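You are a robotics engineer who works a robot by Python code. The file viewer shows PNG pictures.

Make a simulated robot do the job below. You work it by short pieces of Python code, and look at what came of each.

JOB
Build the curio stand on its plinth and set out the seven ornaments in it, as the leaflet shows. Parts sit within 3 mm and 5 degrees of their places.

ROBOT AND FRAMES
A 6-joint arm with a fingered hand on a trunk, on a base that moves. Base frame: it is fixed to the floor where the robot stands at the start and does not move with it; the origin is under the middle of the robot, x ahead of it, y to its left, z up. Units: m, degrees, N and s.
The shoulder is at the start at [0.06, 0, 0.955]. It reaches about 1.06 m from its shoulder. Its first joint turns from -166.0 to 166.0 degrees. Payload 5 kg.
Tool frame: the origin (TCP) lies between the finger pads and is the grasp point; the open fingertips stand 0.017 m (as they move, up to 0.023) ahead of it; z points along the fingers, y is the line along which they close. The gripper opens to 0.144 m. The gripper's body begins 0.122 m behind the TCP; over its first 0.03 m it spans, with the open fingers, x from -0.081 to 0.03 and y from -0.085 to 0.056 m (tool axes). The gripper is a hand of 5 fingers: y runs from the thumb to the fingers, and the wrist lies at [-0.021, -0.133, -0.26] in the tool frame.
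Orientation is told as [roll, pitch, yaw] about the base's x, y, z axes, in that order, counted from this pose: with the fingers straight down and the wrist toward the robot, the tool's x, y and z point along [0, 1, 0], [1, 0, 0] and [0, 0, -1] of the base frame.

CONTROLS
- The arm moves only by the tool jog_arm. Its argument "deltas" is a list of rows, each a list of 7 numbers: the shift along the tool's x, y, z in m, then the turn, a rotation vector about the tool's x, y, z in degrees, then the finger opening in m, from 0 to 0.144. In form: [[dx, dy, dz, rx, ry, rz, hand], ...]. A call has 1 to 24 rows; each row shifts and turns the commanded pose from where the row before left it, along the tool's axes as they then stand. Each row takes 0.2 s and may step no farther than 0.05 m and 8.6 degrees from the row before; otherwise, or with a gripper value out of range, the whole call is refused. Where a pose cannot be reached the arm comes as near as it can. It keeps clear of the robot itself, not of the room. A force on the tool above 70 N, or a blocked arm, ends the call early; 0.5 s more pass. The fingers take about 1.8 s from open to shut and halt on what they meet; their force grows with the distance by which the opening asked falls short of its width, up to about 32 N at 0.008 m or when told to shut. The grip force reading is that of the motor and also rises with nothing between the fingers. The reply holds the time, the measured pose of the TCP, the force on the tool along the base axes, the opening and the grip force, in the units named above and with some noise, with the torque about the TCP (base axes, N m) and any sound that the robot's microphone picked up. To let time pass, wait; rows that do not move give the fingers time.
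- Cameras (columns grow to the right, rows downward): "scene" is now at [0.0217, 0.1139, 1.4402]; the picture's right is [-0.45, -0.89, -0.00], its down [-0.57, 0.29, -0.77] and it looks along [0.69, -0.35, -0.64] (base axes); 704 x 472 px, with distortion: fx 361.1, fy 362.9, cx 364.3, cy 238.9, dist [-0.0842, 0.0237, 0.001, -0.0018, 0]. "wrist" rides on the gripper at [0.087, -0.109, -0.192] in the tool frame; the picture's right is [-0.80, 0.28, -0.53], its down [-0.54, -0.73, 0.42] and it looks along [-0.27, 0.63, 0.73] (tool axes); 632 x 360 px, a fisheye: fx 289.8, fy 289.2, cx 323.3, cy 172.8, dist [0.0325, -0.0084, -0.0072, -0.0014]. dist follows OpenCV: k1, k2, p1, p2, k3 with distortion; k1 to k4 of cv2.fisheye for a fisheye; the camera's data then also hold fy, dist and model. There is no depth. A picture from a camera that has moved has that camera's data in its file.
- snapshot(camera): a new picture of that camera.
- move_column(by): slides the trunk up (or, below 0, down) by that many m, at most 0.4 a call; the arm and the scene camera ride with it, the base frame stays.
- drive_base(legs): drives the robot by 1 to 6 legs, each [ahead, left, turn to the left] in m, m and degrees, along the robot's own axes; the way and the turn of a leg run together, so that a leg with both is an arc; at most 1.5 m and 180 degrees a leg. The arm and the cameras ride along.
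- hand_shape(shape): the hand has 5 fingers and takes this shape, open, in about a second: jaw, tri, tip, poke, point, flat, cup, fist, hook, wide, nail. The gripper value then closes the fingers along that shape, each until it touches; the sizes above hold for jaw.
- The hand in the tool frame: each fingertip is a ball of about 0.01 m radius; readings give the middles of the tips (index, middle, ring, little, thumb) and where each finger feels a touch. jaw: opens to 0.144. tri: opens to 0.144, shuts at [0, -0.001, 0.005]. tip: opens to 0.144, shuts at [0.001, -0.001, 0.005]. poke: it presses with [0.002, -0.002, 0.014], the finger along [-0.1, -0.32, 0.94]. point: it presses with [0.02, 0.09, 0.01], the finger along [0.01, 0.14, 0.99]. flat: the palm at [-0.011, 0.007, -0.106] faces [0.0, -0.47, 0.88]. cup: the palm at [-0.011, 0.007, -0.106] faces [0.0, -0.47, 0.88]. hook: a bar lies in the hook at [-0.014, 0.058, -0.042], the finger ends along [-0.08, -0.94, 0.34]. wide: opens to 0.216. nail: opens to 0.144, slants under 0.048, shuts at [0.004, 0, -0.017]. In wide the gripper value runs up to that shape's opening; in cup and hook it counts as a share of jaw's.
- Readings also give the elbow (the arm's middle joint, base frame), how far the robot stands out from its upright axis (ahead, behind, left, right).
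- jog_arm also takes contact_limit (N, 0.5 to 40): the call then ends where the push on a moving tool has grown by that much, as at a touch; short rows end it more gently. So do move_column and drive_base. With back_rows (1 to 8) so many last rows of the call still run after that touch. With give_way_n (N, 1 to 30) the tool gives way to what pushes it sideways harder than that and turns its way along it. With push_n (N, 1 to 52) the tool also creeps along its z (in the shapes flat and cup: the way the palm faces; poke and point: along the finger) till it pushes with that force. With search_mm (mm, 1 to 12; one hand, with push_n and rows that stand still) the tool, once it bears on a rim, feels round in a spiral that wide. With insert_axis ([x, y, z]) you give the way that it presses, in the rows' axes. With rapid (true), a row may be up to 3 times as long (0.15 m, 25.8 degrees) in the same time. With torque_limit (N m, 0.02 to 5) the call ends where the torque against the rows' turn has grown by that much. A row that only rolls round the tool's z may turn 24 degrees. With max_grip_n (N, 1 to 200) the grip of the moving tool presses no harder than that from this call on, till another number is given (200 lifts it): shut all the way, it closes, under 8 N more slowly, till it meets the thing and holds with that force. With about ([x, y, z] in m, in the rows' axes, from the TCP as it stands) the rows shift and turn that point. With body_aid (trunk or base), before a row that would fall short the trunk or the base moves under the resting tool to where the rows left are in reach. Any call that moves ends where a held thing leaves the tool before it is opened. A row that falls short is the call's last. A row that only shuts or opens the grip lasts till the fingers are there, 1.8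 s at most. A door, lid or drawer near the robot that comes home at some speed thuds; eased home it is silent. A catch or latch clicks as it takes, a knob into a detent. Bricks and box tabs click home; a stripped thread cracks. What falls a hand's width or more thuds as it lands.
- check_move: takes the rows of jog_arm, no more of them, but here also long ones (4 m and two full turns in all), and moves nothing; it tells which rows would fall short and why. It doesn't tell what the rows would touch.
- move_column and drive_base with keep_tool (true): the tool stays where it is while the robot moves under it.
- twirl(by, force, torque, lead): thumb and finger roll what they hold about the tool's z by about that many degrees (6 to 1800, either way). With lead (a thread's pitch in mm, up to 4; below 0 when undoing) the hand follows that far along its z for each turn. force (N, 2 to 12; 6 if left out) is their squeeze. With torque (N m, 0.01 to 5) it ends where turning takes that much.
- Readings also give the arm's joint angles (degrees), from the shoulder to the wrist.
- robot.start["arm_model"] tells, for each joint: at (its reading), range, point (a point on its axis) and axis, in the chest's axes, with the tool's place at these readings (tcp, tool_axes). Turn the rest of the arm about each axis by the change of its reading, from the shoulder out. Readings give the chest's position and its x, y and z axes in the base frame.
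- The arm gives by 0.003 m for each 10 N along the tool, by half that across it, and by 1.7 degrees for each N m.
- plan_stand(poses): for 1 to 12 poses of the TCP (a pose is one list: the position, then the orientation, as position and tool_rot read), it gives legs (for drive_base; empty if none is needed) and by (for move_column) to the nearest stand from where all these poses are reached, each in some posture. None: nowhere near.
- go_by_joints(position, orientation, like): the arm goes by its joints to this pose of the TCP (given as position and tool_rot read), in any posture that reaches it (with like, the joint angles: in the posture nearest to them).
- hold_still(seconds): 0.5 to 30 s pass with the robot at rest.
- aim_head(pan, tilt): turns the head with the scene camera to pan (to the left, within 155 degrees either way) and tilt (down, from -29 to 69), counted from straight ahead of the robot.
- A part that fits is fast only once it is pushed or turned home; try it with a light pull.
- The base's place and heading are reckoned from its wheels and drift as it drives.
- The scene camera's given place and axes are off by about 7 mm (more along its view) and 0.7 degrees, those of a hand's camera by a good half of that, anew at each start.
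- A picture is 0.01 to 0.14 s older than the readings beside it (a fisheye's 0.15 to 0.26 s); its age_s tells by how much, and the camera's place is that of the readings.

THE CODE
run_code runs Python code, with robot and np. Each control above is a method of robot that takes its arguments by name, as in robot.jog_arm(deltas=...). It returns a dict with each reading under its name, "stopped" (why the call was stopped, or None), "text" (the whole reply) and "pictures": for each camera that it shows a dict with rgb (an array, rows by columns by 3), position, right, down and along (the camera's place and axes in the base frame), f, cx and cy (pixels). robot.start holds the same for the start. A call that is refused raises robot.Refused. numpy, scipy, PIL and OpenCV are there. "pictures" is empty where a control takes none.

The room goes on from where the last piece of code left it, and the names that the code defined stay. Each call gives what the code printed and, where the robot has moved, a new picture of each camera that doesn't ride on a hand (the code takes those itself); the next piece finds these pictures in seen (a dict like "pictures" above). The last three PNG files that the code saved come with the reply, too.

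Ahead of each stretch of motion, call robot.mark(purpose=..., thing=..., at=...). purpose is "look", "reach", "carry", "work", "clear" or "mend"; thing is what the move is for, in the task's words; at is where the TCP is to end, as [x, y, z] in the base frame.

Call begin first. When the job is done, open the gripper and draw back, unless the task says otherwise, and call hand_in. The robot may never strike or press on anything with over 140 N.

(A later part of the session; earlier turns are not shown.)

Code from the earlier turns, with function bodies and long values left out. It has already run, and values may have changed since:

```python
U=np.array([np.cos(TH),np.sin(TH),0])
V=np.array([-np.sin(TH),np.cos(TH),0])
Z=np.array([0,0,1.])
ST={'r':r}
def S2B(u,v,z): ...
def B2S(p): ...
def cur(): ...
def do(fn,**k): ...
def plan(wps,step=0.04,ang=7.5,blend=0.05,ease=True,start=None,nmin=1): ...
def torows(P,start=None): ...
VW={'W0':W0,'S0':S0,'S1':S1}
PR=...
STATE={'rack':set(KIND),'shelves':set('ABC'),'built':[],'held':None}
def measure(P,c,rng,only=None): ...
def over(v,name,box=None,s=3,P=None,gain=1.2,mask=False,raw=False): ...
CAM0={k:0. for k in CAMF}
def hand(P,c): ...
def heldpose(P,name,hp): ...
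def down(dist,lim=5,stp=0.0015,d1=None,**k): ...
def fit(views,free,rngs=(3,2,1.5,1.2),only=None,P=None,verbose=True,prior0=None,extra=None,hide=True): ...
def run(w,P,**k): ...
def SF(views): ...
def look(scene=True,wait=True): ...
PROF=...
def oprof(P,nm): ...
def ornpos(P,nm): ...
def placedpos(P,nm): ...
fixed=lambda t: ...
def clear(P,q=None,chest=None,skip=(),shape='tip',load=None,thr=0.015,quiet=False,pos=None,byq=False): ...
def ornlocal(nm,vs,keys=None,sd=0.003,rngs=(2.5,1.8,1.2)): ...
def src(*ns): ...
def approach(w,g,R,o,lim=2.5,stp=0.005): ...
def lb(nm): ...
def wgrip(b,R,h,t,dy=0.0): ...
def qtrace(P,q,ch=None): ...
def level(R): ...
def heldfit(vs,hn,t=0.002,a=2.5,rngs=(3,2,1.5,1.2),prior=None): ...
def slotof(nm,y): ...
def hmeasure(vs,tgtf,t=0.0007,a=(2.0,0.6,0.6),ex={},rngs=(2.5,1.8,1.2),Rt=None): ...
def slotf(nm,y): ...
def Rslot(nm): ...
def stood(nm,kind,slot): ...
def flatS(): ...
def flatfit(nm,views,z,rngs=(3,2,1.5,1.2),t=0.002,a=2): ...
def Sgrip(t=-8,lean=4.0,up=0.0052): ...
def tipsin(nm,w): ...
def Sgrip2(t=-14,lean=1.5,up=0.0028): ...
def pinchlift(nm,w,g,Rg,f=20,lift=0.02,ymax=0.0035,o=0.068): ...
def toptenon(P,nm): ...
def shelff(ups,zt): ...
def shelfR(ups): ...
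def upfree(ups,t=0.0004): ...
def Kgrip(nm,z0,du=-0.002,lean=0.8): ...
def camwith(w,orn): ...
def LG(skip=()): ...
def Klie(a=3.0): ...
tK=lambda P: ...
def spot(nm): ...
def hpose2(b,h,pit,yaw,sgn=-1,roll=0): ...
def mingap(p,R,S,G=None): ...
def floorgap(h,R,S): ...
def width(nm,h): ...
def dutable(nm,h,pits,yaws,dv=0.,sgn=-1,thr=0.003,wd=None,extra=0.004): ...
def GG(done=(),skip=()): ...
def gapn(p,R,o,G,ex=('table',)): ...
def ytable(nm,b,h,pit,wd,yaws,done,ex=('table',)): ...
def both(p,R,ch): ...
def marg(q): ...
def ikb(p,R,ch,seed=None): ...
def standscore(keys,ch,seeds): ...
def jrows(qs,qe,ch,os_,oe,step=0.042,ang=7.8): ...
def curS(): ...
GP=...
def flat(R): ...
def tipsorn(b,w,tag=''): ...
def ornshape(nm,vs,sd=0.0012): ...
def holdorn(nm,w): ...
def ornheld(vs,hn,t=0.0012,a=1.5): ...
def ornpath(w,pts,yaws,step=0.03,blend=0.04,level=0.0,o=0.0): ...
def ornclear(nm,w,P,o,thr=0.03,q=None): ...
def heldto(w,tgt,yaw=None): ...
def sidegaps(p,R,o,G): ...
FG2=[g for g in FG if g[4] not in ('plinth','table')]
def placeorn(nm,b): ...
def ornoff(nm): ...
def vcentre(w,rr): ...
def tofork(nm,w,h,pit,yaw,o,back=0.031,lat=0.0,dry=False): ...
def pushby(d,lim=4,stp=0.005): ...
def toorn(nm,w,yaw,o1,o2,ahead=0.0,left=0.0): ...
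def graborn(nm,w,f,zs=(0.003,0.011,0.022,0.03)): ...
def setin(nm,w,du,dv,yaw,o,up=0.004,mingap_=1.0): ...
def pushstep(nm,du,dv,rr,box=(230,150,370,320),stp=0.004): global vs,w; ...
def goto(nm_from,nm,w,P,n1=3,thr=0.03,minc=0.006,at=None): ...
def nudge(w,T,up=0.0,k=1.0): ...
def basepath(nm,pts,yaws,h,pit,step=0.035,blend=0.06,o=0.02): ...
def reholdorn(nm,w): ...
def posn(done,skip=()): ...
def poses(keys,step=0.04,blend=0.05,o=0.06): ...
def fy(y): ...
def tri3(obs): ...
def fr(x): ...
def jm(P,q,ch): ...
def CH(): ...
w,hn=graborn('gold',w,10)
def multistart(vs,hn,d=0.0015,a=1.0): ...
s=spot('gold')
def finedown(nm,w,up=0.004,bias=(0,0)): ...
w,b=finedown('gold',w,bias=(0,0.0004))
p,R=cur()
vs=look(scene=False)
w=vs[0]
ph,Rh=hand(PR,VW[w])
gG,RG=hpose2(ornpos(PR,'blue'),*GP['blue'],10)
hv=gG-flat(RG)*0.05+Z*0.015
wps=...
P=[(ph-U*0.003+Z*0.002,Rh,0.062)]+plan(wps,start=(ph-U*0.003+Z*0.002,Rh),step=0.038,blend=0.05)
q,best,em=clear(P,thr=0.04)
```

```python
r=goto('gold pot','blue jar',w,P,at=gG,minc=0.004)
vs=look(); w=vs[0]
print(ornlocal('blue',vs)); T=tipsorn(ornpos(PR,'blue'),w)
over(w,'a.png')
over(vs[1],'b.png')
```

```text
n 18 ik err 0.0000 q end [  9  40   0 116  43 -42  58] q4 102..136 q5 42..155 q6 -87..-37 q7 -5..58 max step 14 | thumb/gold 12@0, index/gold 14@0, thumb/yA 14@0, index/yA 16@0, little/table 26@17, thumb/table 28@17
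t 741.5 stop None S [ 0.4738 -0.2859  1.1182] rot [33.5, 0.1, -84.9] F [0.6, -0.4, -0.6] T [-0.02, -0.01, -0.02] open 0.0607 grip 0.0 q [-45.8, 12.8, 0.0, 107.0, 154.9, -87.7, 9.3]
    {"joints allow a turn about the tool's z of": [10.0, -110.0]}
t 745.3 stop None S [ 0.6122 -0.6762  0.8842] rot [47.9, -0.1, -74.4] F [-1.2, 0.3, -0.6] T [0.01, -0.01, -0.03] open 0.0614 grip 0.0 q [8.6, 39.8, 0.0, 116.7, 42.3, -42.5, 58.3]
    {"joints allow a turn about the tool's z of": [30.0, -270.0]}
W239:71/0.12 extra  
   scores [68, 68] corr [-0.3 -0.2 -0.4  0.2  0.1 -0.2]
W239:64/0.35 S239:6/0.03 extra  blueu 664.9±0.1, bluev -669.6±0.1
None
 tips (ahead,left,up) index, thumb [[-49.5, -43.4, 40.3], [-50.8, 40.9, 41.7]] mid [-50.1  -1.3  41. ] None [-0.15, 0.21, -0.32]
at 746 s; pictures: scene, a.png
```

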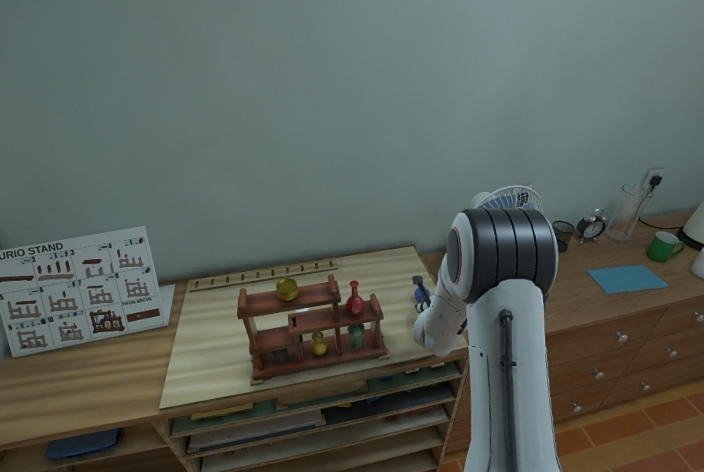

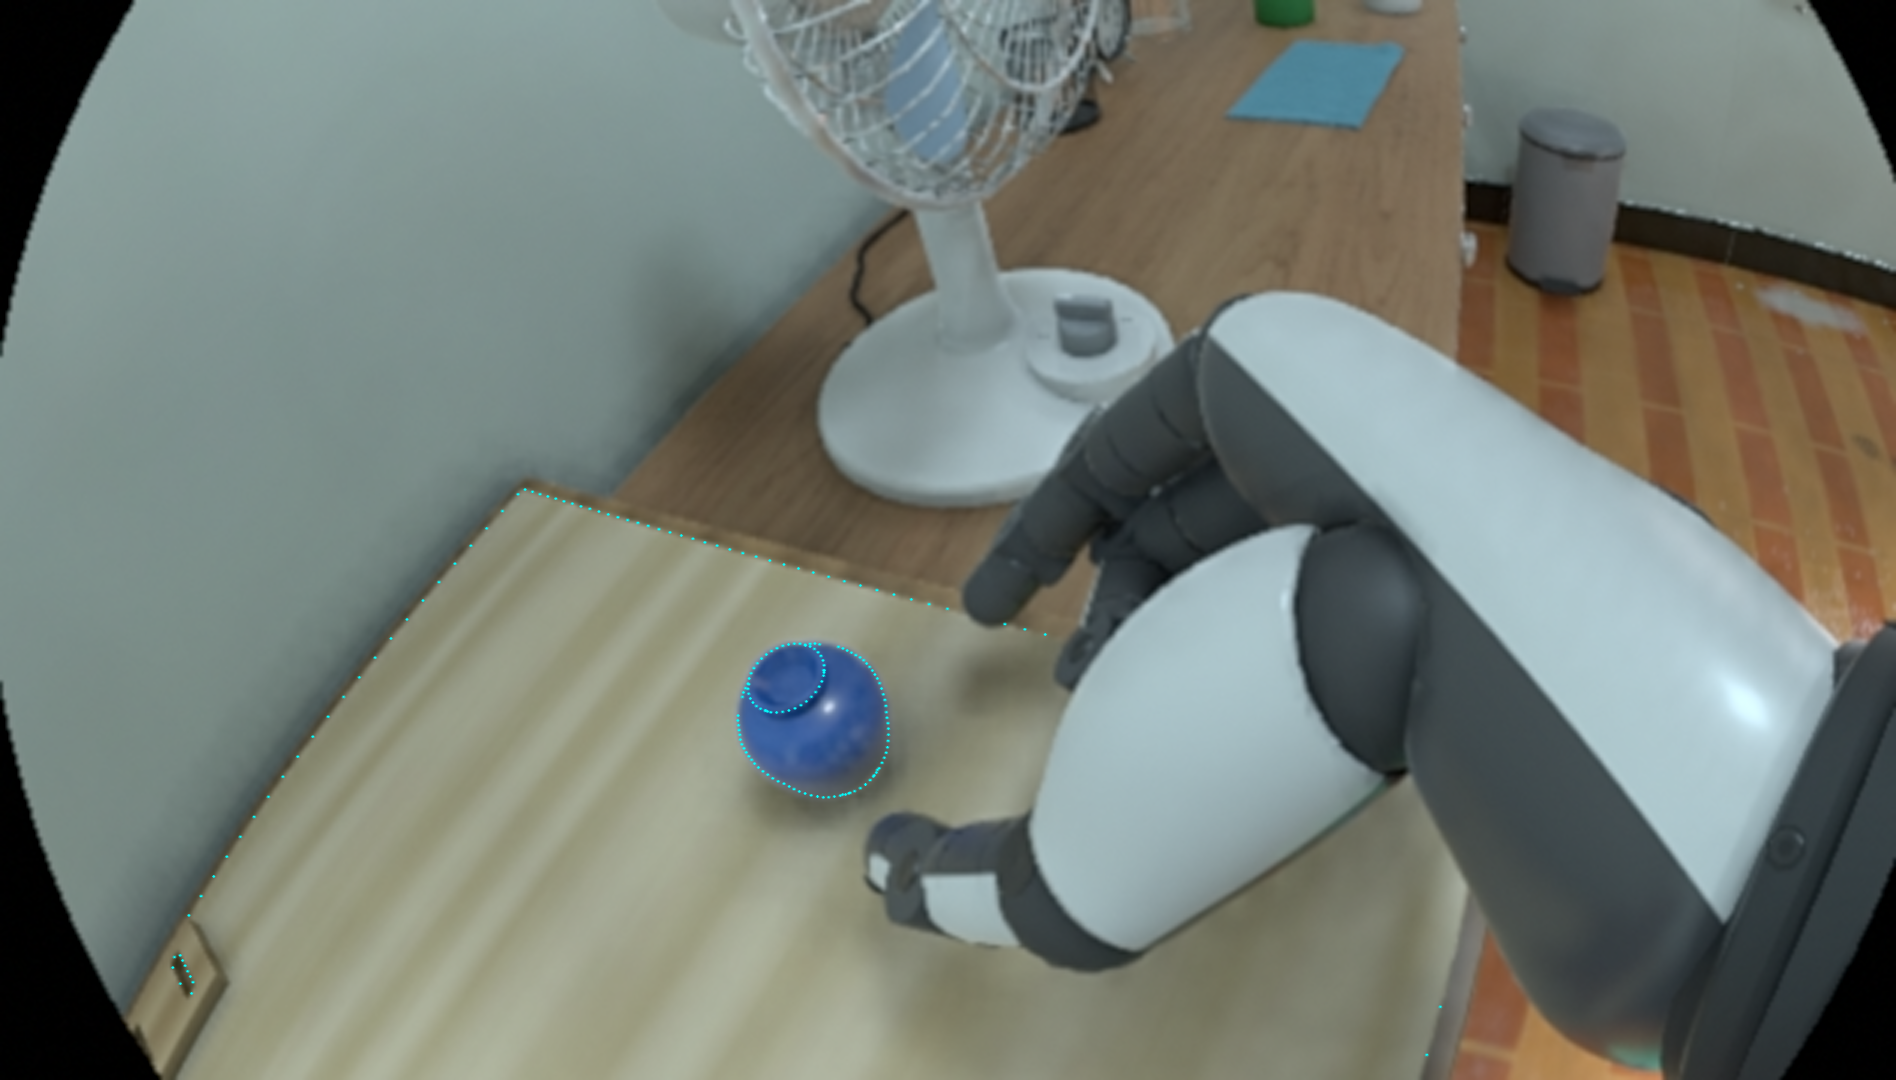

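```python
s=spot('blue'); print(B2S(s), GP['blue'], B2S(spot('red')))
for h,pit in [(0.027,48),(0.025,48),(0.025,55),(0.027,55),(0.025,62)]:
  for du,dv,yaw in [(0.022,0.006,-15),(0.018,0.005,-15),(0.014,0.004,-15),(0.0,0,-15),(0.018,0.008,-25),(0.0,0,-25)]:
    g,Rg=hpose2(s-U*du+V*dv,h,pit,yaw)
    print(h,pit,du,dv,yaw,[float(x) for x in sidegaps(g,Rg,0.0465,FG2)],[float(x) for x in sidegaps(g,Rg,0.055,FG2)])
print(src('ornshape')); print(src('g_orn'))
```

```text
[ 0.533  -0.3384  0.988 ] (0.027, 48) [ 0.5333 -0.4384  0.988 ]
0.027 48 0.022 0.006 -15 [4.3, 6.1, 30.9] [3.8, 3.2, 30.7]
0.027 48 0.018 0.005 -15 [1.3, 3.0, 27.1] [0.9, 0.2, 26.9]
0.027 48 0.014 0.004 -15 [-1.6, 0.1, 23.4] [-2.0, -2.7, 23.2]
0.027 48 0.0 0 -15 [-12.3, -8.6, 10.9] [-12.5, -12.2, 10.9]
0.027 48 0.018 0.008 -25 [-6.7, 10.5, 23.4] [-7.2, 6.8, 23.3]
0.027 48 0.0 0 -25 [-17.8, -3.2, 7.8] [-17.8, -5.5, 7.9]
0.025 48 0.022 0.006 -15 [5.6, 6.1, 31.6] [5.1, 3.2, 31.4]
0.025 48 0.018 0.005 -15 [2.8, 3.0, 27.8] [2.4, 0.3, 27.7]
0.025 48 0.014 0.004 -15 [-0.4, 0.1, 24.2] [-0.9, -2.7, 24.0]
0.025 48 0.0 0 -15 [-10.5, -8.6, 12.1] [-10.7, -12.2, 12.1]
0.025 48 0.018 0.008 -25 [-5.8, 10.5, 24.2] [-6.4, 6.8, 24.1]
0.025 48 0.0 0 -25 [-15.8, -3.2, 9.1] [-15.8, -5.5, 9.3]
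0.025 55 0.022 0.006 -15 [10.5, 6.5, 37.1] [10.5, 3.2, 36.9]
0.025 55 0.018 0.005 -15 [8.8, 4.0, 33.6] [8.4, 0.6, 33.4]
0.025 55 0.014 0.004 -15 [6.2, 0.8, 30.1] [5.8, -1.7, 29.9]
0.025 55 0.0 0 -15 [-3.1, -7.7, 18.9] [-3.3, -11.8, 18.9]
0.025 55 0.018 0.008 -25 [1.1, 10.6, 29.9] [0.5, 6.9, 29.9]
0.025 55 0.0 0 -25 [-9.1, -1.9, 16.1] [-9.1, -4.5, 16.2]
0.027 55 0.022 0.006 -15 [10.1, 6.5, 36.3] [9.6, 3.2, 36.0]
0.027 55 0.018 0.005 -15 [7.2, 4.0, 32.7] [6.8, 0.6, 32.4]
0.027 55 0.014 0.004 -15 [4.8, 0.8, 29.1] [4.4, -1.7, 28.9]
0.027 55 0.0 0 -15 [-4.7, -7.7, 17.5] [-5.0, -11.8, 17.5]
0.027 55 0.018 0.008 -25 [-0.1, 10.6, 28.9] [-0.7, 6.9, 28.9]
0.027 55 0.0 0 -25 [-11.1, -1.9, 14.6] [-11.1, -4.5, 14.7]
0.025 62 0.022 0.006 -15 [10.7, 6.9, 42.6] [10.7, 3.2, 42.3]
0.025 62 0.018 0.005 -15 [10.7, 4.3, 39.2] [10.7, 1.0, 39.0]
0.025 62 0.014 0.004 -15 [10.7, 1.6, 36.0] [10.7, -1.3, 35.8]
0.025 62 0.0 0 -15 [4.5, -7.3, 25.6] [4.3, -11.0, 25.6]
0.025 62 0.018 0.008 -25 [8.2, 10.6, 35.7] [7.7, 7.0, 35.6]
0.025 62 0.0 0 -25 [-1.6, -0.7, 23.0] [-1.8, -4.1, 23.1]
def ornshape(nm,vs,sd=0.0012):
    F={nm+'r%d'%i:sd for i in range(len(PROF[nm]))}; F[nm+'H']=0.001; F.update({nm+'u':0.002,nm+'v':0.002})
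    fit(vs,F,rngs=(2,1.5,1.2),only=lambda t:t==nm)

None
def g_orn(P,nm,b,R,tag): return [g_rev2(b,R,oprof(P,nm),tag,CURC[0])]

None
at 746 s; pictures: none, as the robot has not moved
```

```python
b=ornpos(PR,'blue')
print(PROF['blue'], oprof(PR,'blue'))
for h,pit in [(0.027,48),(0.027,51),(0.027,53),(0.027,55),(0.028,55),(0.029,55),(0.026,51)]:
    g,Rg=hpose2(b,h,pit,10)
    print(h,pit,end=' '); clear([(g,Rg,0.062),(g,Rg,0.0465)],thr=0.02)
    g,Rg=hpose2(s-U*0.021+V*0.006,h,pit,-16); print('    ',[float(x) for x in sidegaps(g,Rg,0.0465,FG2)],[float(x) for x in sidegaps(g,Rg,0.055,FG2)])
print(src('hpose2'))
```

```text
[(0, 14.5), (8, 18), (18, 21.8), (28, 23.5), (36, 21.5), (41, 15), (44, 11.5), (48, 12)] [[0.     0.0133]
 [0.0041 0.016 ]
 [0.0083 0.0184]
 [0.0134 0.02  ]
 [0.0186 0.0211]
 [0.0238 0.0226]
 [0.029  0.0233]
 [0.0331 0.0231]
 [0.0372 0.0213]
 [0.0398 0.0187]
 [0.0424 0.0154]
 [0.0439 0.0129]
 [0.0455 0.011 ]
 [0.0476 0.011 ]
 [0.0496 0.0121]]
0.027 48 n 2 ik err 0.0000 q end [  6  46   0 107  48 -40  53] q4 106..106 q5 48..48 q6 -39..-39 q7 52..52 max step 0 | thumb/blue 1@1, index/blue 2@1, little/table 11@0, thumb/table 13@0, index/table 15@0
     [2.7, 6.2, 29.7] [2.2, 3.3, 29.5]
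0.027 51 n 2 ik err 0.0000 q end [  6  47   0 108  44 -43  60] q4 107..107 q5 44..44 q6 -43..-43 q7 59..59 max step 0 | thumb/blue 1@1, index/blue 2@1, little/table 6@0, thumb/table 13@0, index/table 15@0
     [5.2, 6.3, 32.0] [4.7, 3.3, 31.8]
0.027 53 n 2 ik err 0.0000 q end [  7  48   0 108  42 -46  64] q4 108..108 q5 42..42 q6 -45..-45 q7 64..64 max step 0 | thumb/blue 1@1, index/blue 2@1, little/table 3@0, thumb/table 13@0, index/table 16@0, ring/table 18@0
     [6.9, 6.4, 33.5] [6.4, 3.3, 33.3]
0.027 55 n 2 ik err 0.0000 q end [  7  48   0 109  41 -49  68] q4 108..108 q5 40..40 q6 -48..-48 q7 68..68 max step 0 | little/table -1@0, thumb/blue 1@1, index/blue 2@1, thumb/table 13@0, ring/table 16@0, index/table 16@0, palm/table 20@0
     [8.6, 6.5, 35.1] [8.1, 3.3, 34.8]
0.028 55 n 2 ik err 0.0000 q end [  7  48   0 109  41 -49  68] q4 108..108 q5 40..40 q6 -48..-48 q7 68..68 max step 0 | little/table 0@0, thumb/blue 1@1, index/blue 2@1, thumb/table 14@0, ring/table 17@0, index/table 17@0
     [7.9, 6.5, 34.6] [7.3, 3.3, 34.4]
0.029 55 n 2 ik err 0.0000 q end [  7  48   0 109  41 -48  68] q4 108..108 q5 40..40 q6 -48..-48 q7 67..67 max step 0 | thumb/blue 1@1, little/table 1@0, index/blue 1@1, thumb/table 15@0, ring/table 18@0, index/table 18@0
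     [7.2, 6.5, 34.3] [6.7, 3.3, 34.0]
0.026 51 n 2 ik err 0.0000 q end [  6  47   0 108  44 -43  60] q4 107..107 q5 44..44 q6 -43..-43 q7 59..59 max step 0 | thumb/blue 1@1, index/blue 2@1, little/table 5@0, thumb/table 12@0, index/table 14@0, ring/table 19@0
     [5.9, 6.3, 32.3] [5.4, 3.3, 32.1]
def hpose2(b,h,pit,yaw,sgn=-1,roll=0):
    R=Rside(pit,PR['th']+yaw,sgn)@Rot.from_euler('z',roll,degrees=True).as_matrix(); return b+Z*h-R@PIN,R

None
at 746 s; pictures: none, as the robot has not moved
```

```python
GP['blue']=(0.027,50)
w,T=toorn('blue',w,10,0.064,0.062)
over(w,'a.png',box=(230,150,370,320),s=4,raw=True,gain=1.5)
```

```text
n 6 ik err 0.0000 q end [  6  47   0 108  45 -42  57] q4 107..115 q5 42..45 q6 -43..-42 q7 57..59 max step 1 | little/table 8@5, thumb/blue 9@5, index/blue 9@5
t 748.0 stop None S [ 0.6653 -0.6648  0.8713] rot [49.8, -0.2, -74.4] F [-0.8, 0.4, -0.4] T [-0.02, 0.0, 0.02] open 0.0614 grip 0.1 q [6.1, 46.2, 0.0, 107.6, 45.7, -41.8, 56.8]
    {"joints allow a turn about the tool's z of": [30.0, -270.0]}
W240:64/0.11 extra  
   scores [61, 61] corr [-1.  -0.2 -1.2  0.3  1.  -0.1]
W240:54/0.29 extra  blueu 665.5±0.1, bluev -670.0±0.1
 tips (ahead,left,up) index, thumb [[2.7, -41.4, 28.3], [1.5, 42.9, 29.8]] mid [ 2.1  0.8 29.1] None [0.65, -0.73, -0.28]
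at 749 s; pictures: scene, a.png
```

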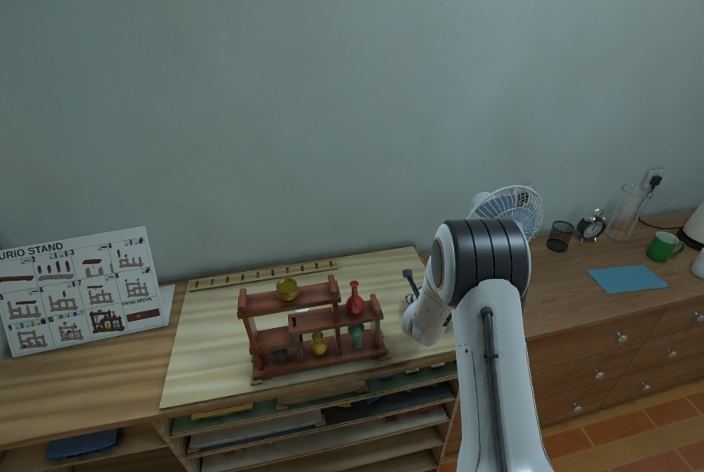

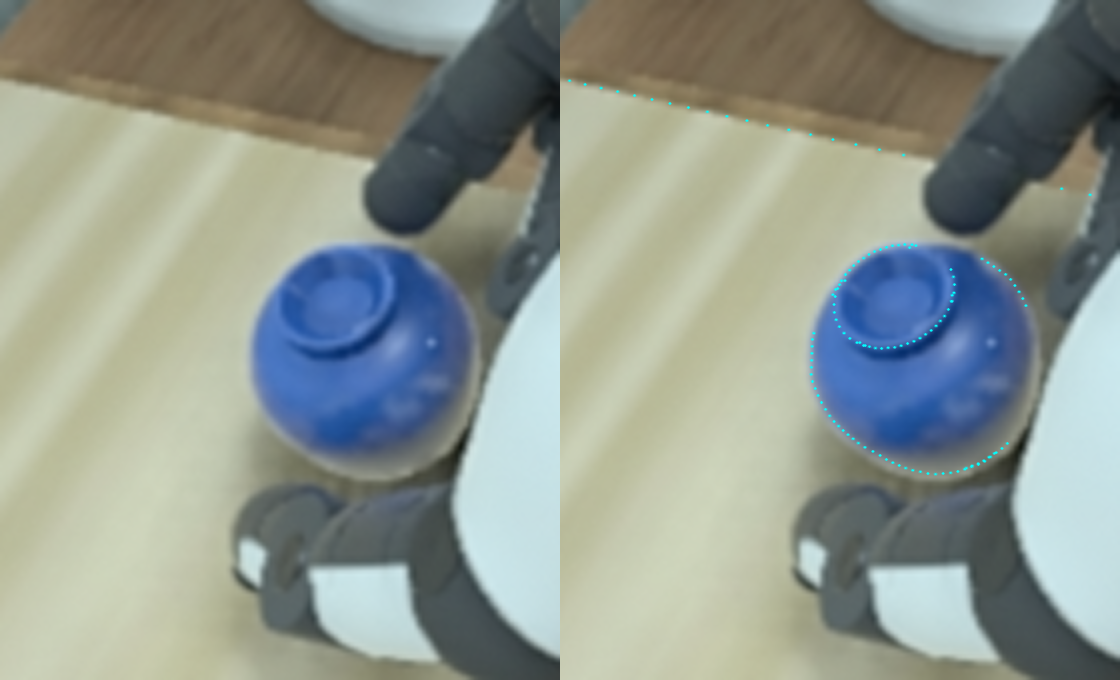

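```python
ornshape('blue',['W239','W240'])
print(np.round(oprof(PR,'blue')*1e3,1).tolist())
T=tipsorn(ornpos(PR,'blue'),w)
over(w,'a.png',box=(230,150,370,320),s=4,raw=True,gain=1.5)
```

```text
W239:64/0.40 W240:49/0.24 extra  bluer0 13.7±0.7, bluer1 19.0±0.3, bluer2 21.3±0.3, bluer3 23.2±0.1, bluer4 21.6±0.2, bluer5 15.4±0.1, bluer6 11.3±0.2, bluer7 12.0±0.1, blueH 48.8±0.5, blueu 665.8±0.3, bluev -670.2±0.2
[[0.0, 13.7], [4.1, 16.5], [8.1, 19.0], [13.2, 20.5], [18.3, 21.3], [23.4, 22.6], [28.4, 23.2], [32.5, 23.2], [36.6, 21.6], [39.1, 18.8], [41.6, 15.4], [43.2, 13.1], [44.7, 11.3], [46.7, 11.2], [48.8, 12.0]]
 tips (ahead,left,up) index, thumb [[2.5, -41.1, 28.3], [1.2, 43.2, 29.8]] mid [ 1.9  1.1 29.1] None [0.65, -0.73, -0.28]
at 749 s; pictures: a.png
```

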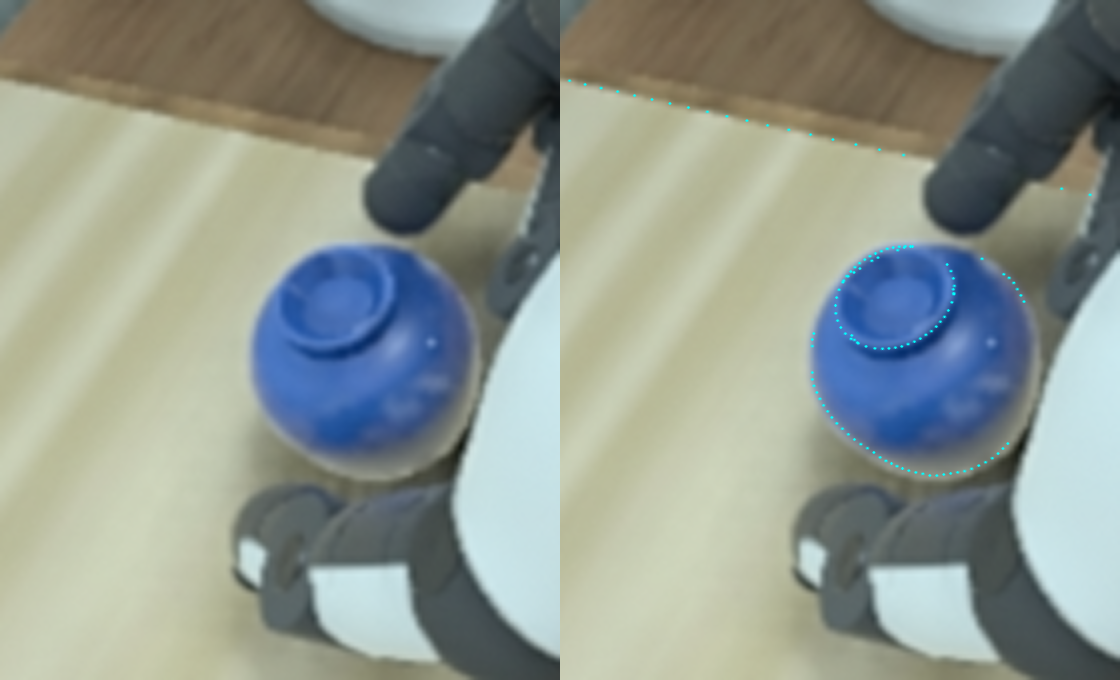

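```python
r=nudge(w,T,up=-0.001)
vs=look(scene=False); w=vs[0]; ornlocal('blue',vs); T=tipsorn(ornpos(PR,'blue'),w)
if np.abs(T.mean(0)[:2]).max()<0.0018:
    w,hn=graborn('blue',w,9)
    print(ST['r'].get('touch'),ST['r']['opening'])
over(w,'a.png',box=(230,150,370,320),s=4,raw=True,gain=1.5)
```

```text
t 749.1 stop None S [ 0.6629 -0.6654  0.8709] rot [50.0, -0.1, -74.2] F [0.3, 0.9, 0.9] T [-0.03, -0.02, 0.0] open 0.0614 grip 0.1 q [6.3, 46.1, 0.0, 107.8, 45.2, -41.9, 57.1]
    {"joints allow a turn about the tool's z of": [30.0, -270.0]}
W241:65/0.10 extra  
   scores [62, 62] corr [-0.8 -0.  -1.   0.4  0.8 -0.2]
W241:52/0.32 extra  blueu 665.6±0.1, bluev -670.2±0.1
 tips (ahead,left,up) index, thumb [[0.9, -42.3, 28.1], [-0.4, 42.0, 29.5]] mid [ 0.2 -0.2 28.8] None [-0.06, 0.01, 0.11]
t 751.3 stop None S [ 0.6629 -0.6655  0.8706] rot [50.0, -0.1, -74.5] F [0.0, -0.3, 0.7] T [0.0, -0.01, -0.01] open 0.0414 grip 8.5 q [6.3, 46.1, 0.0, 107.8, 45.3, -41.9, 57.1]
    {'mean force': [0.04, -0.08, 0.03], 'touch': [[-0.0013, 0.0209, 0.0051], None, None, None, [-0.0006, -0.0258, 0.0055]], "joints allow a turn about the tool's z of": [30.0, -270.0]}
   tips [[-0.0004, 0.0282, 0.0062], [-0.0117, -0.0057, -0.077], [-0.0348, -0.0093, -0.0869], [-0.0509, -0.0096, -0.0963], [-0.0002, -0.0343, 0.0033]] [('touch', [[-0.0013, 0.0209, 0.0051], None, None, None, [-0.0006, -0.0258, 0.0055]])]
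t 752.4 stop None S [ 0.6623 -0.6648  0.8992] rot [49.9, -0.1, -74.3] F [-0.3, 0.0, -0.8] T [0.03, 0.02, -0.01] open 0.0405 grip 9.2 q [6.2, 42.2, 0.0, 109.1, 47.0, -39.4, 53.6]
    {'touch': [[-0.0007, 0.0215, 0.0049], None, None, None, [-0.0022, -0.0264, 0.0059]], "joints allow a turn about the tool's z of": [30.0, -270.0]}
W242:65/0.15 extra  
   scores [63, 63] corr [-0.5  1.5 -0.5  1.1 -0.4 -0.5]
W242:28/0.47 extra  g23x -0.6±0.4, g23y 0.8±0.3, g23z -0.4±0.5, g23u_a 1.54±0.59, g23v_a -1.60±0.43
  base at [ 666.2 -667.6  868.3] tilt (about u,v) [ 1.3 -1.7] open 0.0405 [[-0.0008, 0.0216, 0.0051], None, None, None, [-0.0017, -0.0261, 0.0059]] [-0.47, -0.15, -0.49]
 tips (ahead,left,up) index, thumb [[-0.0, -31.0, 27.7], [-2.5, 31.3, 28.9]] mid [-1.3  0.2 28.3] [[-0.0008, 0.0216, 0.0051], None, None, None, [-0.0017, -0.0261, 0.0059]] [-0.47, -0.15, -0.49]
[[-0.0008, 0.0216, 0.0051], None, None, None, [-0.0017, -0.0261, 0.0059]] 0.0405
at 753 s; pictures: scene, a.png
```

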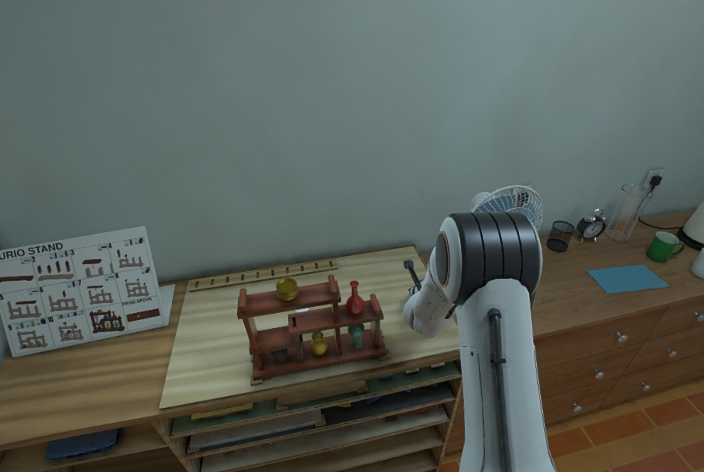

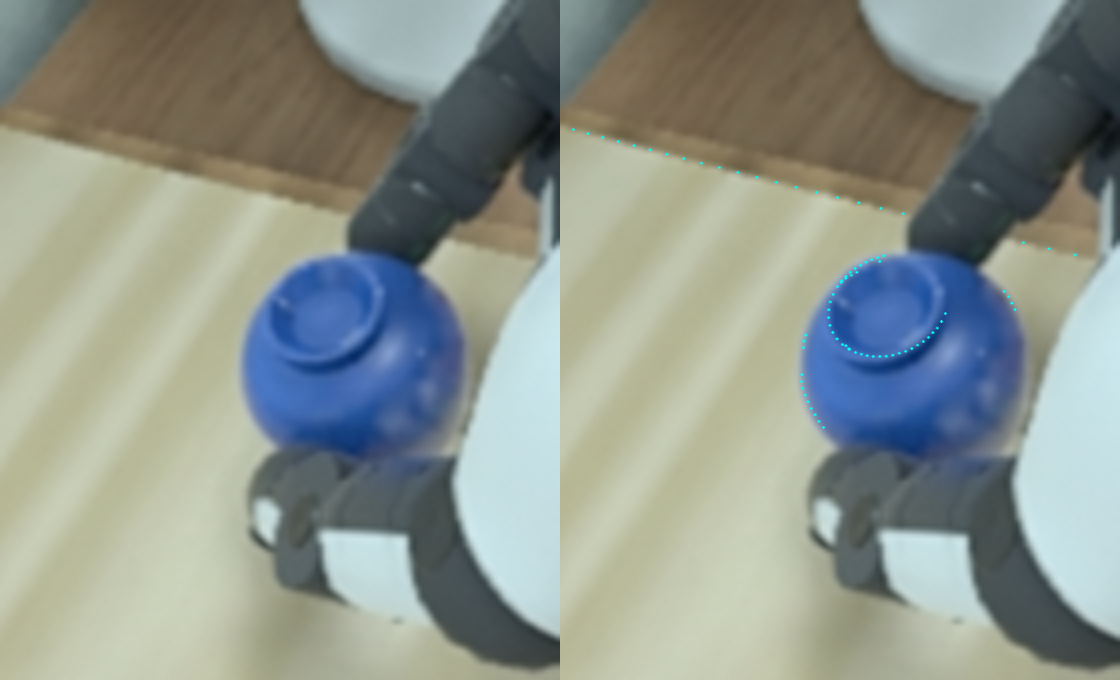

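```python
print(multistart.__doc__); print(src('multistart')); 
s=spot('blue')
pts=[S2B(0.60,-0.665,0.905),S2B(0.50,-0.655,0.945),S2B(0.452,-0.52,0.988),S2B(0.455,-0.36,0.998),s-U*0.066+V*0.012+Z*0.010]
P=ornpath(w,pts,[7,0,-10,-15,-16],step=0.03,blend=0.04)
q,best,em=ornclear('blue',w,P,0.043,thr=0.04)
rows=torows(P,start=hand(PR,VW[w])); print(len(rows)); print(robot.check_move(deltas=rows[:24])['text'][:300])
```

```text
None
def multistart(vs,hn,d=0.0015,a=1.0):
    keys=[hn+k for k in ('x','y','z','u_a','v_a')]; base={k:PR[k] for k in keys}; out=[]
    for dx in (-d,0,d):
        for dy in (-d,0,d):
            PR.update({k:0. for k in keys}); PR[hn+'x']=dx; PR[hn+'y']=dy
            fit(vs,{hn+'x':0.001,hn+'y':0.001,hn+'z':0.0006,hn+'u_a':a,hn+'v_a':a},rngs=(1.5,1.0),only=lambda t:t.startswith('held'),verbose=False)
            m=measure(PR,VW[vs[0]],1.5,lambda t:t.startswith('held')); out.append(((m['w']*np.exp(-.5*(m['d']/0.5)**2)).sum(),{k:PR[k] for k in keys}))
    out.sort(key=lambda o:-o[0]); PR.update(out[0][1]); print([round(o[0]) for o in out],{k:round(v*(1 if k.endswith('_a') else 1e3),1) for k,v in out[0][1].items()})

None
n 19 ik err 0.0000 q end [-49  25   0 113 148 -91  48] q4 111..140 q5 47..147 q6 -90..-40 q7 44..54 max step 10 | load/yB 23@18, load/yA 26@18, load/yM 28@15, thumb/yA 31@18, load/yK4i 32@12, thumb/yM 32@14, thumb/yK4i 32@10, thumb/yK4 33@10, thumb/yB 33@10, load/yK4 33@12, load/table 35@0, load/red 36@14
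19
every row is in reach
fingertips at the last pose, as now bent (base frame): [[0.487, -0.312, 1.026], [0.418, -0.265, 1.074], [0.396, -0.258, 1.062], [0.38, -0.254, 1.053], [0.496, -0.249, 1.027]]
at 753 s; pictures: scene
```

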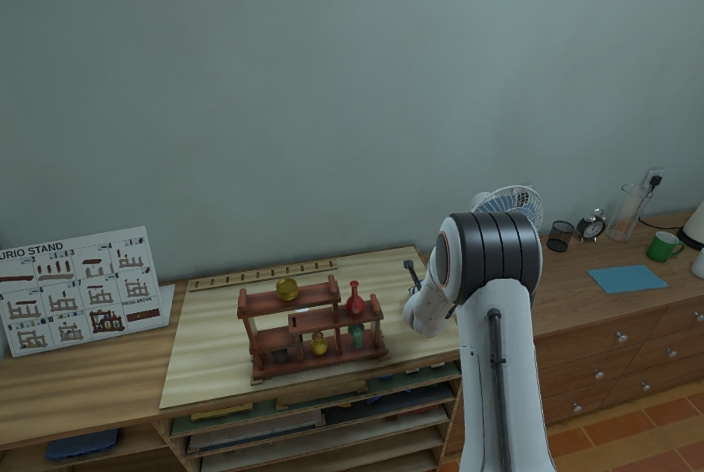

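```python
robot.mark(purpose='carry',thing='blue jar',at=[float(x) for x in heldto(w,s-U*0.021+V*0.006,-16)[0]])
r=run(w,P)
vs=look(); w=vs[0]; b,Rb=ornheld(vs,hn,t=0.0006,a=1.0); print(np.round(B2S(b-s)*1e3,1))
over(w,'a.png',gain=1.5)
```

```text
t 757.2 stop None S [ 0.4607 -0.3226  1.0318] rot [50.2, 0.0, -100.8] F [-0.2, 0.6, -0.1] T [0.03, -0.01, 0.02] open 0.0405 grip 9.1 q [-48.8, 25.2, 0.0, 113.0, 147.6, -90.6, 48.5]
    {'touch': [[-0.0015, 0.0214, 0.0043], None, None, None, [-0.0022, -0.0268, 0.0064]], "joints allow a turn about the tool's z of": [40.0, -100.0]}
W243:602/0.31 extra  
   scores [397, 396] corr [-2.1  1.1 -0.8  1.   0.1  0.6]
W243:34/0.59 S243:0/0.00 extra  g23x -0.1±0.2, g23y 1.1±0.2, g23z -0.3±0.3, g23u_a 2.10±0.60, g23v_a -3.01±0.39
  base at [ 468.7 -326.1  999.5] tilt (about u,v) [ 0.5 -3.9] open 0.041 [[-0.001, 0.0221, 0.0044], None, None, None, [-0.0013, -0.0263, 0.0058]] [-0.02, -0.09, -0.68]
 tips (ahead,left,up) index, thumb [[-1.7, -31.4, 27.3], [-3.6, 31.5, 29.7]] mid [-2.7  0.1 28.5] [[-0.001, 0.0221, 0.0044], None, None, None, [-0.0013, -0.0263, 0.0058]] [-0.02, -0.09, -0.68]
[-64.3  12.3  11.5]
at 758 s; pictures: scene, a.png
```

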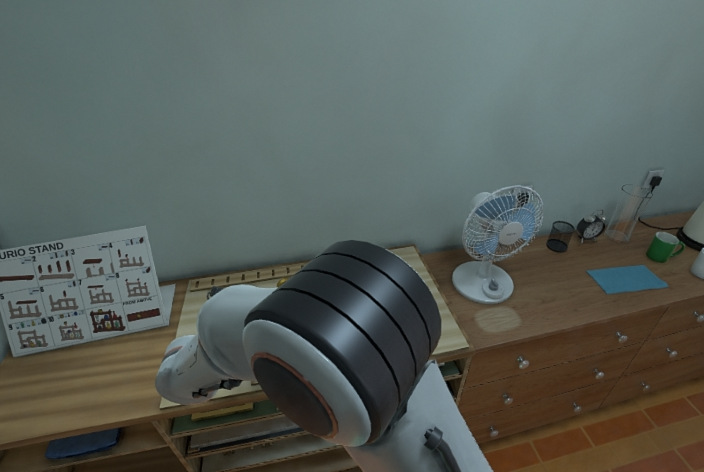

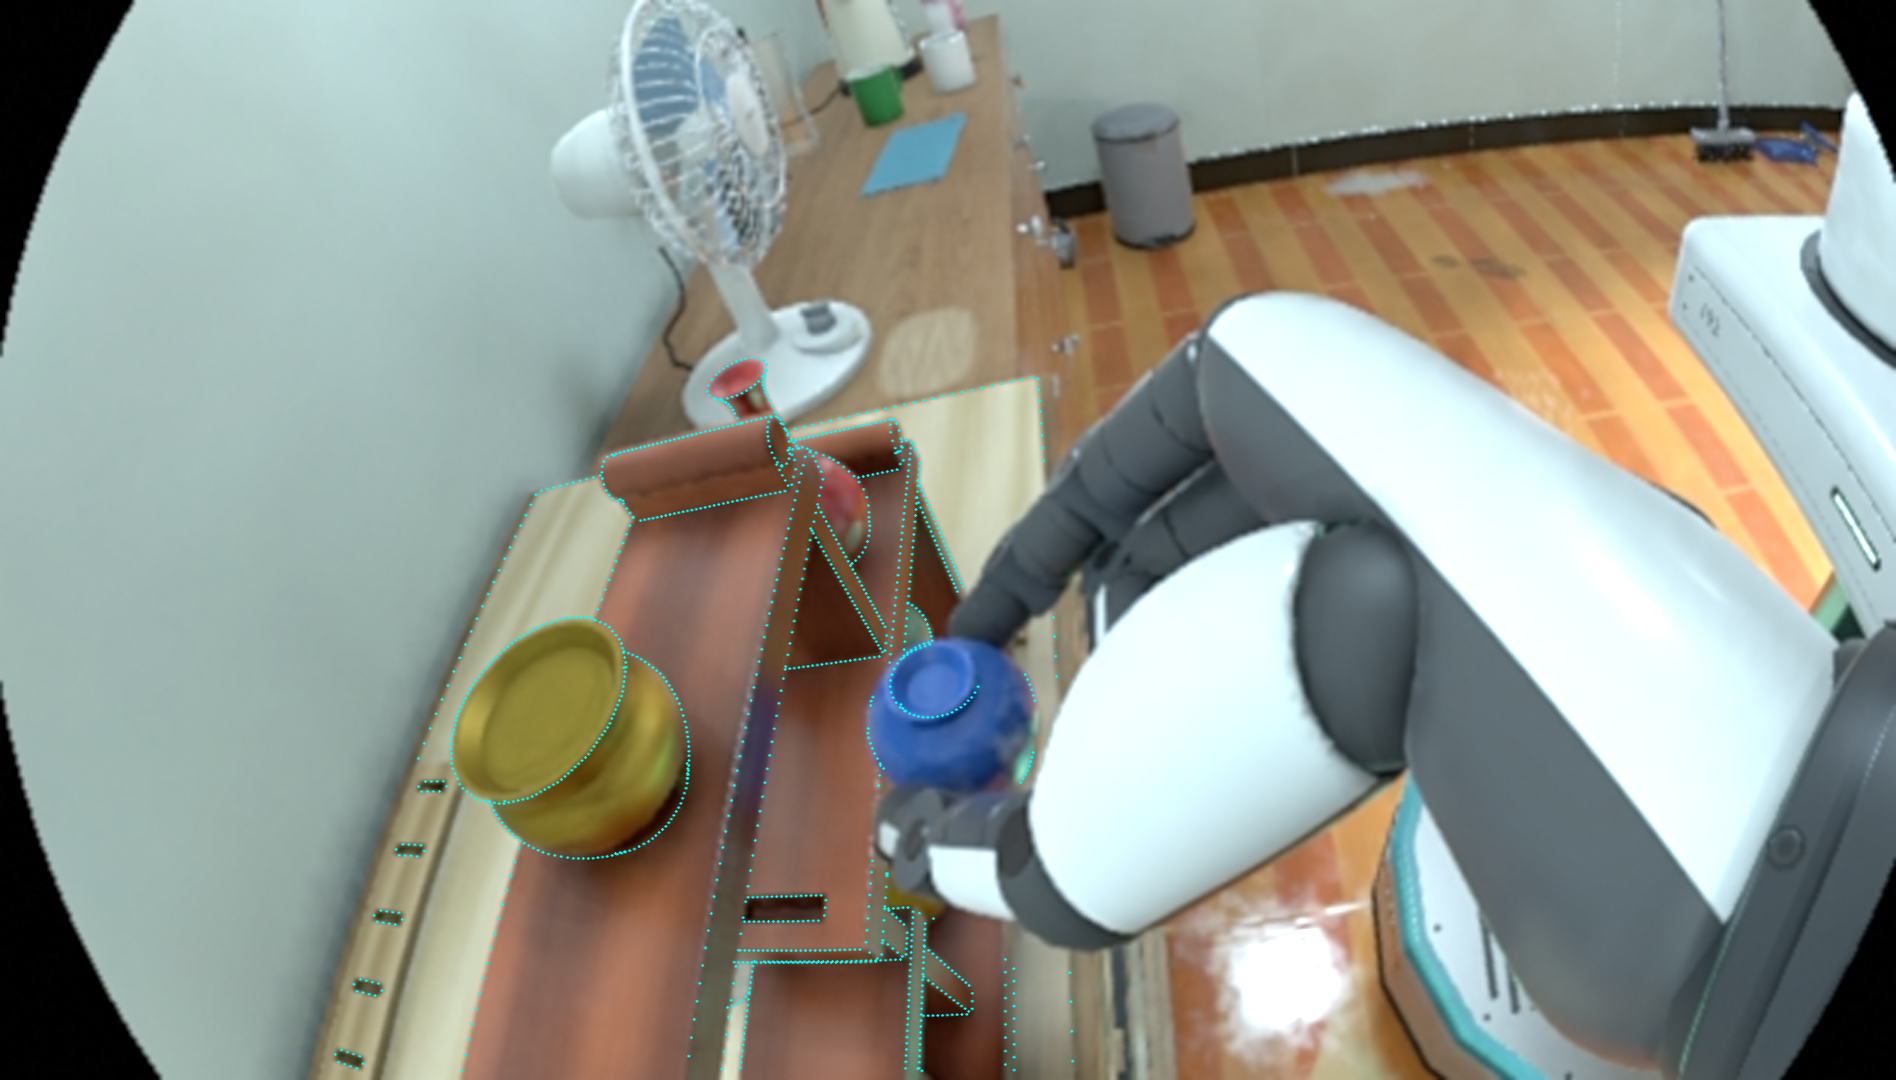

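```python
multistart(vs,hn,a=2.0); b,Rb=heldpose(PR,hn,hand(PR,VW[w])); print(np.round(B2S(b-s)*1e3,1), np.round(np.degrees(B2S(Rb[:,2])[:2]),1)); T=tipsorn(b,w)
over(w,'a.png',box=(260,180,370,310),s=5,raw=True,gain=1.5)
over('W242','b.png',box=(260,180,370,310),s=5,raw=True,gain=1.5)
```

```text
[24, 24, 19, 18, 17, 17, 16, 12, 11] {'g23x': 0.3, 'g23y': 1.8, 'g23z': 0.5, 'g23u_a': -1.0, 'g23v_a': -1.0}
[-65.5  11.8  12.1] [-0.5  1.1]
 tips (ahead,left,up) index, thumb [[-0.7, -30.6, 26.7], [-2.6, 32.3, 29.1]] mid [-1.7  0.9 27.9] [[-0.001, 0.0221, 0.0044], None, None, None, [-0.0013, -0.0263, 0.0058]] [-0.02, -0.09, -0.68]
at 758 s; pictures: a.png, b.png
```

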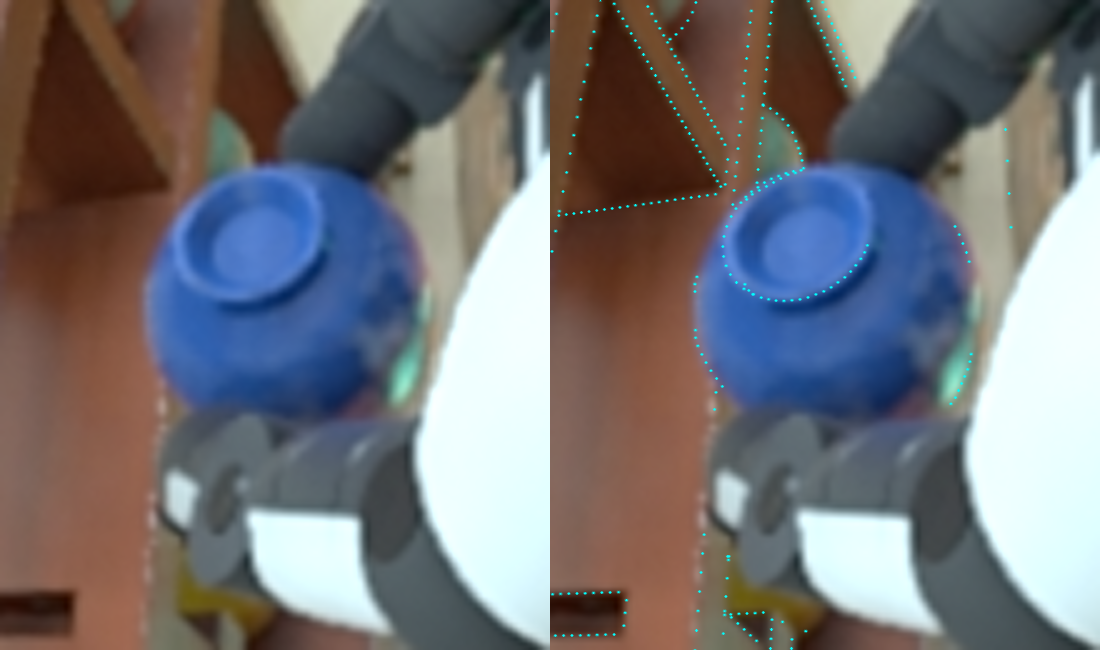

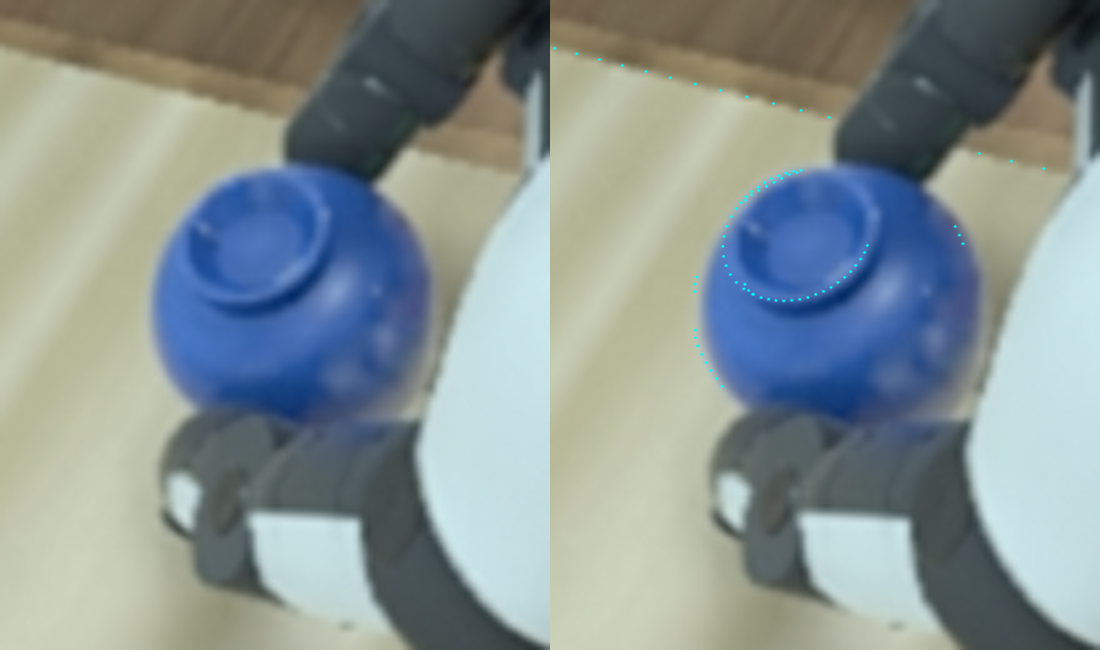

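```python
for du,dv,yaw in [(0.021,0.006,-16),(0.019,0.006,-16),(0.019,0.007,-15),(0.017,0.007,-15),(0.017,0.008,-14),(0.019,0.008,-13)]:
    g,Rg=heldto(w,s-U*du+V*dv,yaw)
    print(du,dv,yaw,[float(x) for x in sidegaps(g+Z*0.003,Rg,0.0415,FG2)],[float(x) for x in sidegaps(g,Rg,0.0415,FG2)],[float(x) for x in sidegaps(g,Rg,0.055,FG2)])
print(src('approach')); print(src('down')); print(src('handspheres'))
```

```text
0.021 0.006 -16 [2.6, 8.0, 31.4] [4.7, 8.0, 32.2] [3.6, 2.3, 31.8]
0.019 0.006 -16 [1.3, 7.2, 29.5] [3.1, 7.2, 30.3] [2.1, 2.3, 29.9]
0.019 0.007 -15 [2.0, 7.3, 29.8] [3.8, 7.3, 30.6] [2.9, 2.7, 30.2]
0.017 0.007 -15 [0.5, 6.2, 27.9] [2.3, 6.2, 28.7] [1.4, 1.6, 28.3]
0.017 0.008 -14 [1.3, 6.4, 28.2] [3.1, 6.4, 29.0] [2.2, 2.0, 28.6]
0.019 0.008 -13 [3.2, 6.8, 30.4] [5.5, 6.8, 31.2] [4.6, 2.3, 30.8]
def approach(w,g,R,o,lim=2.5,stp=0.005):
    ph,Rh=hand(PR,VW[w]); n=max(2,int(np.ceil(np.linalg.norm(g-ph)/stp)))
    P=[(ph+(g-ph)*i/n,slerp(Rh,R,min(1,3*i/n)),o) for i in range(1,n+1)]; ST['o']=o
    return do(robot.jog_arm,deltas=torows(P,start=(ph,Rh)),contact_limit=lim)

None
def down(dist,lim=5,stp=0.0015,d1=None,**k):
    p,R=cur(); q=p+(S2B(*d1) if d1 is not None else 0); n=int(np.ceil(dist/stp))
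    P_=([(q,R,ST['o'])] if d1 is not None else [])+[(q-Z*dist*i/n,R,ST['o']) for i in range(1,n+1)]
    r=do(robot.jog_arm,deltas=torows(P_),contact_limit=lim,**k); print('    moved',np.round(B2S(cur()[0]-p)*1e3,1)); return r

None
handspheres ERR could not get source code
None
at 758 s; pictures: none, as the robot has not moved
```

```python
w,b=setin('blue',w,0.020,0.008,-13.5,0.0415,up=0.0035)
over(w,'a.png',box=(200,130,380,330),s=4,raw=True,gain=1.7)
```

```text
planned gaps [5.8, 7.7, 32.0]
t 760.2 stop None S [ 0.5049 -0.3277  1.0217] rot [49.9, 0.2, -98.4] F [0.3, 0.1, -0.1] T [0.01, -0.03, 0.04] open 0.041 grip 9.0 q [-45.0, 28.5, 0.0, 109.1, 142.3, -86.2, 44.0]
    {'touch': [[-0.0013, 0.0212, 0.0051], None, None, None, [-0.001, -0.0262, 0.0066]], "joints allow a turn about the tool's z of": [40.0, -190.0]}
W244:411/0.36 extra  
   scores [267, 267] corr [-3.1  2.2 -0.1  0.4 -0.8  0.3]
W244:13/0.20 extra  g23x 0.4±0.2, g23y 2.0±0.3, g23z 0.5±0.2, g23u_a -1.06±0.61, g23v_a -1.52±0.42
  base at [ 512.4 -330.6  990.4] tilt (about u,v) [-1.3 -0.8] open 0.0407 [[-0.0012, 0.0221, 0.005], None, None, None, [-0.0012, -0.0262, 0.0055]] [0.2, 0.39, -1.09]
 tips (ahead,left,up) index, thumb [[-1.0, -30.6, 26.6], [-2.9, 32.3, 29.1]] mid [-2.   0.8 27.9] [[-0.0012, 0.0221, 0.005], None, None, None, [-0.0012, -0.0262, 0.0055]] [0.2, 0.39, -1.09]
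[-20.6   7.8   2.4] [4.4, 8.2, 32.1]
t 762.2 stop stopped in row 5: the force on the tool changed by as much as was asked; the commanded pose now lies on the row's line, as far along as the tool got S [ 0.5067 -0.3271  1.02  ] rot [50.0, 0.2, -98.3] F [-0.1, -0.5, 0.9] T [0.02, -0.02, 0.0] open 0.0402 grip 9.1 q [-44.9, 28.8, 0.0, 108.9, 142.1, -86.0, 44.1]
    {'touch': [[-0.0007, 0.0225, 0.0053], None, None, None, [-0.0007, -0.0247, 0.0057]], "joints allow a turn about the tool's z of": [40.0, -190.0], 'stopped in row 5': "the force on the tool changed by as much as was asked; the commanded pose now lies on the row's line, as far along as the tool got"}
    moved [-0.2 -1.4 -1.2]
W245:404/0.36 extra  
   scores [263, 263] corr [-2.3  3.3 -0.7  0.8  0.1 -0.6]
W245:14/0.17 extra  g23x 0.3±0.2, g23y 1.8±0.3, g23z 0.5±0.2, g23u_a -0.98±0.61, g23v_a -1.59±0.40
  base at [ 513.1 -330.3  988.7] tilt (about u,v) [-1.2 -1. ] open 0.0402 [[-0.001, 0.0223, 0.005], None, None, None, [-0.0004, -0.0245, 0.006]] [-0.75, -0.2, 0.55]
 tips (ahead,left,up) index, thumb [[-1.1, -30.5, 26.6], [-2.8, 32.4, 29.1]] mid [-2.   0.9 27.9] [[-0.001, 0.0223, 0.005], None, None, None, [-0.0004, -0.0245, 0.006]] [-0.75, -0.2, 0.55]
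[-19.9   8.1   0.8] [5.1, 8.0, 31.9]
at 763 s; pictures: scene, a.png
```

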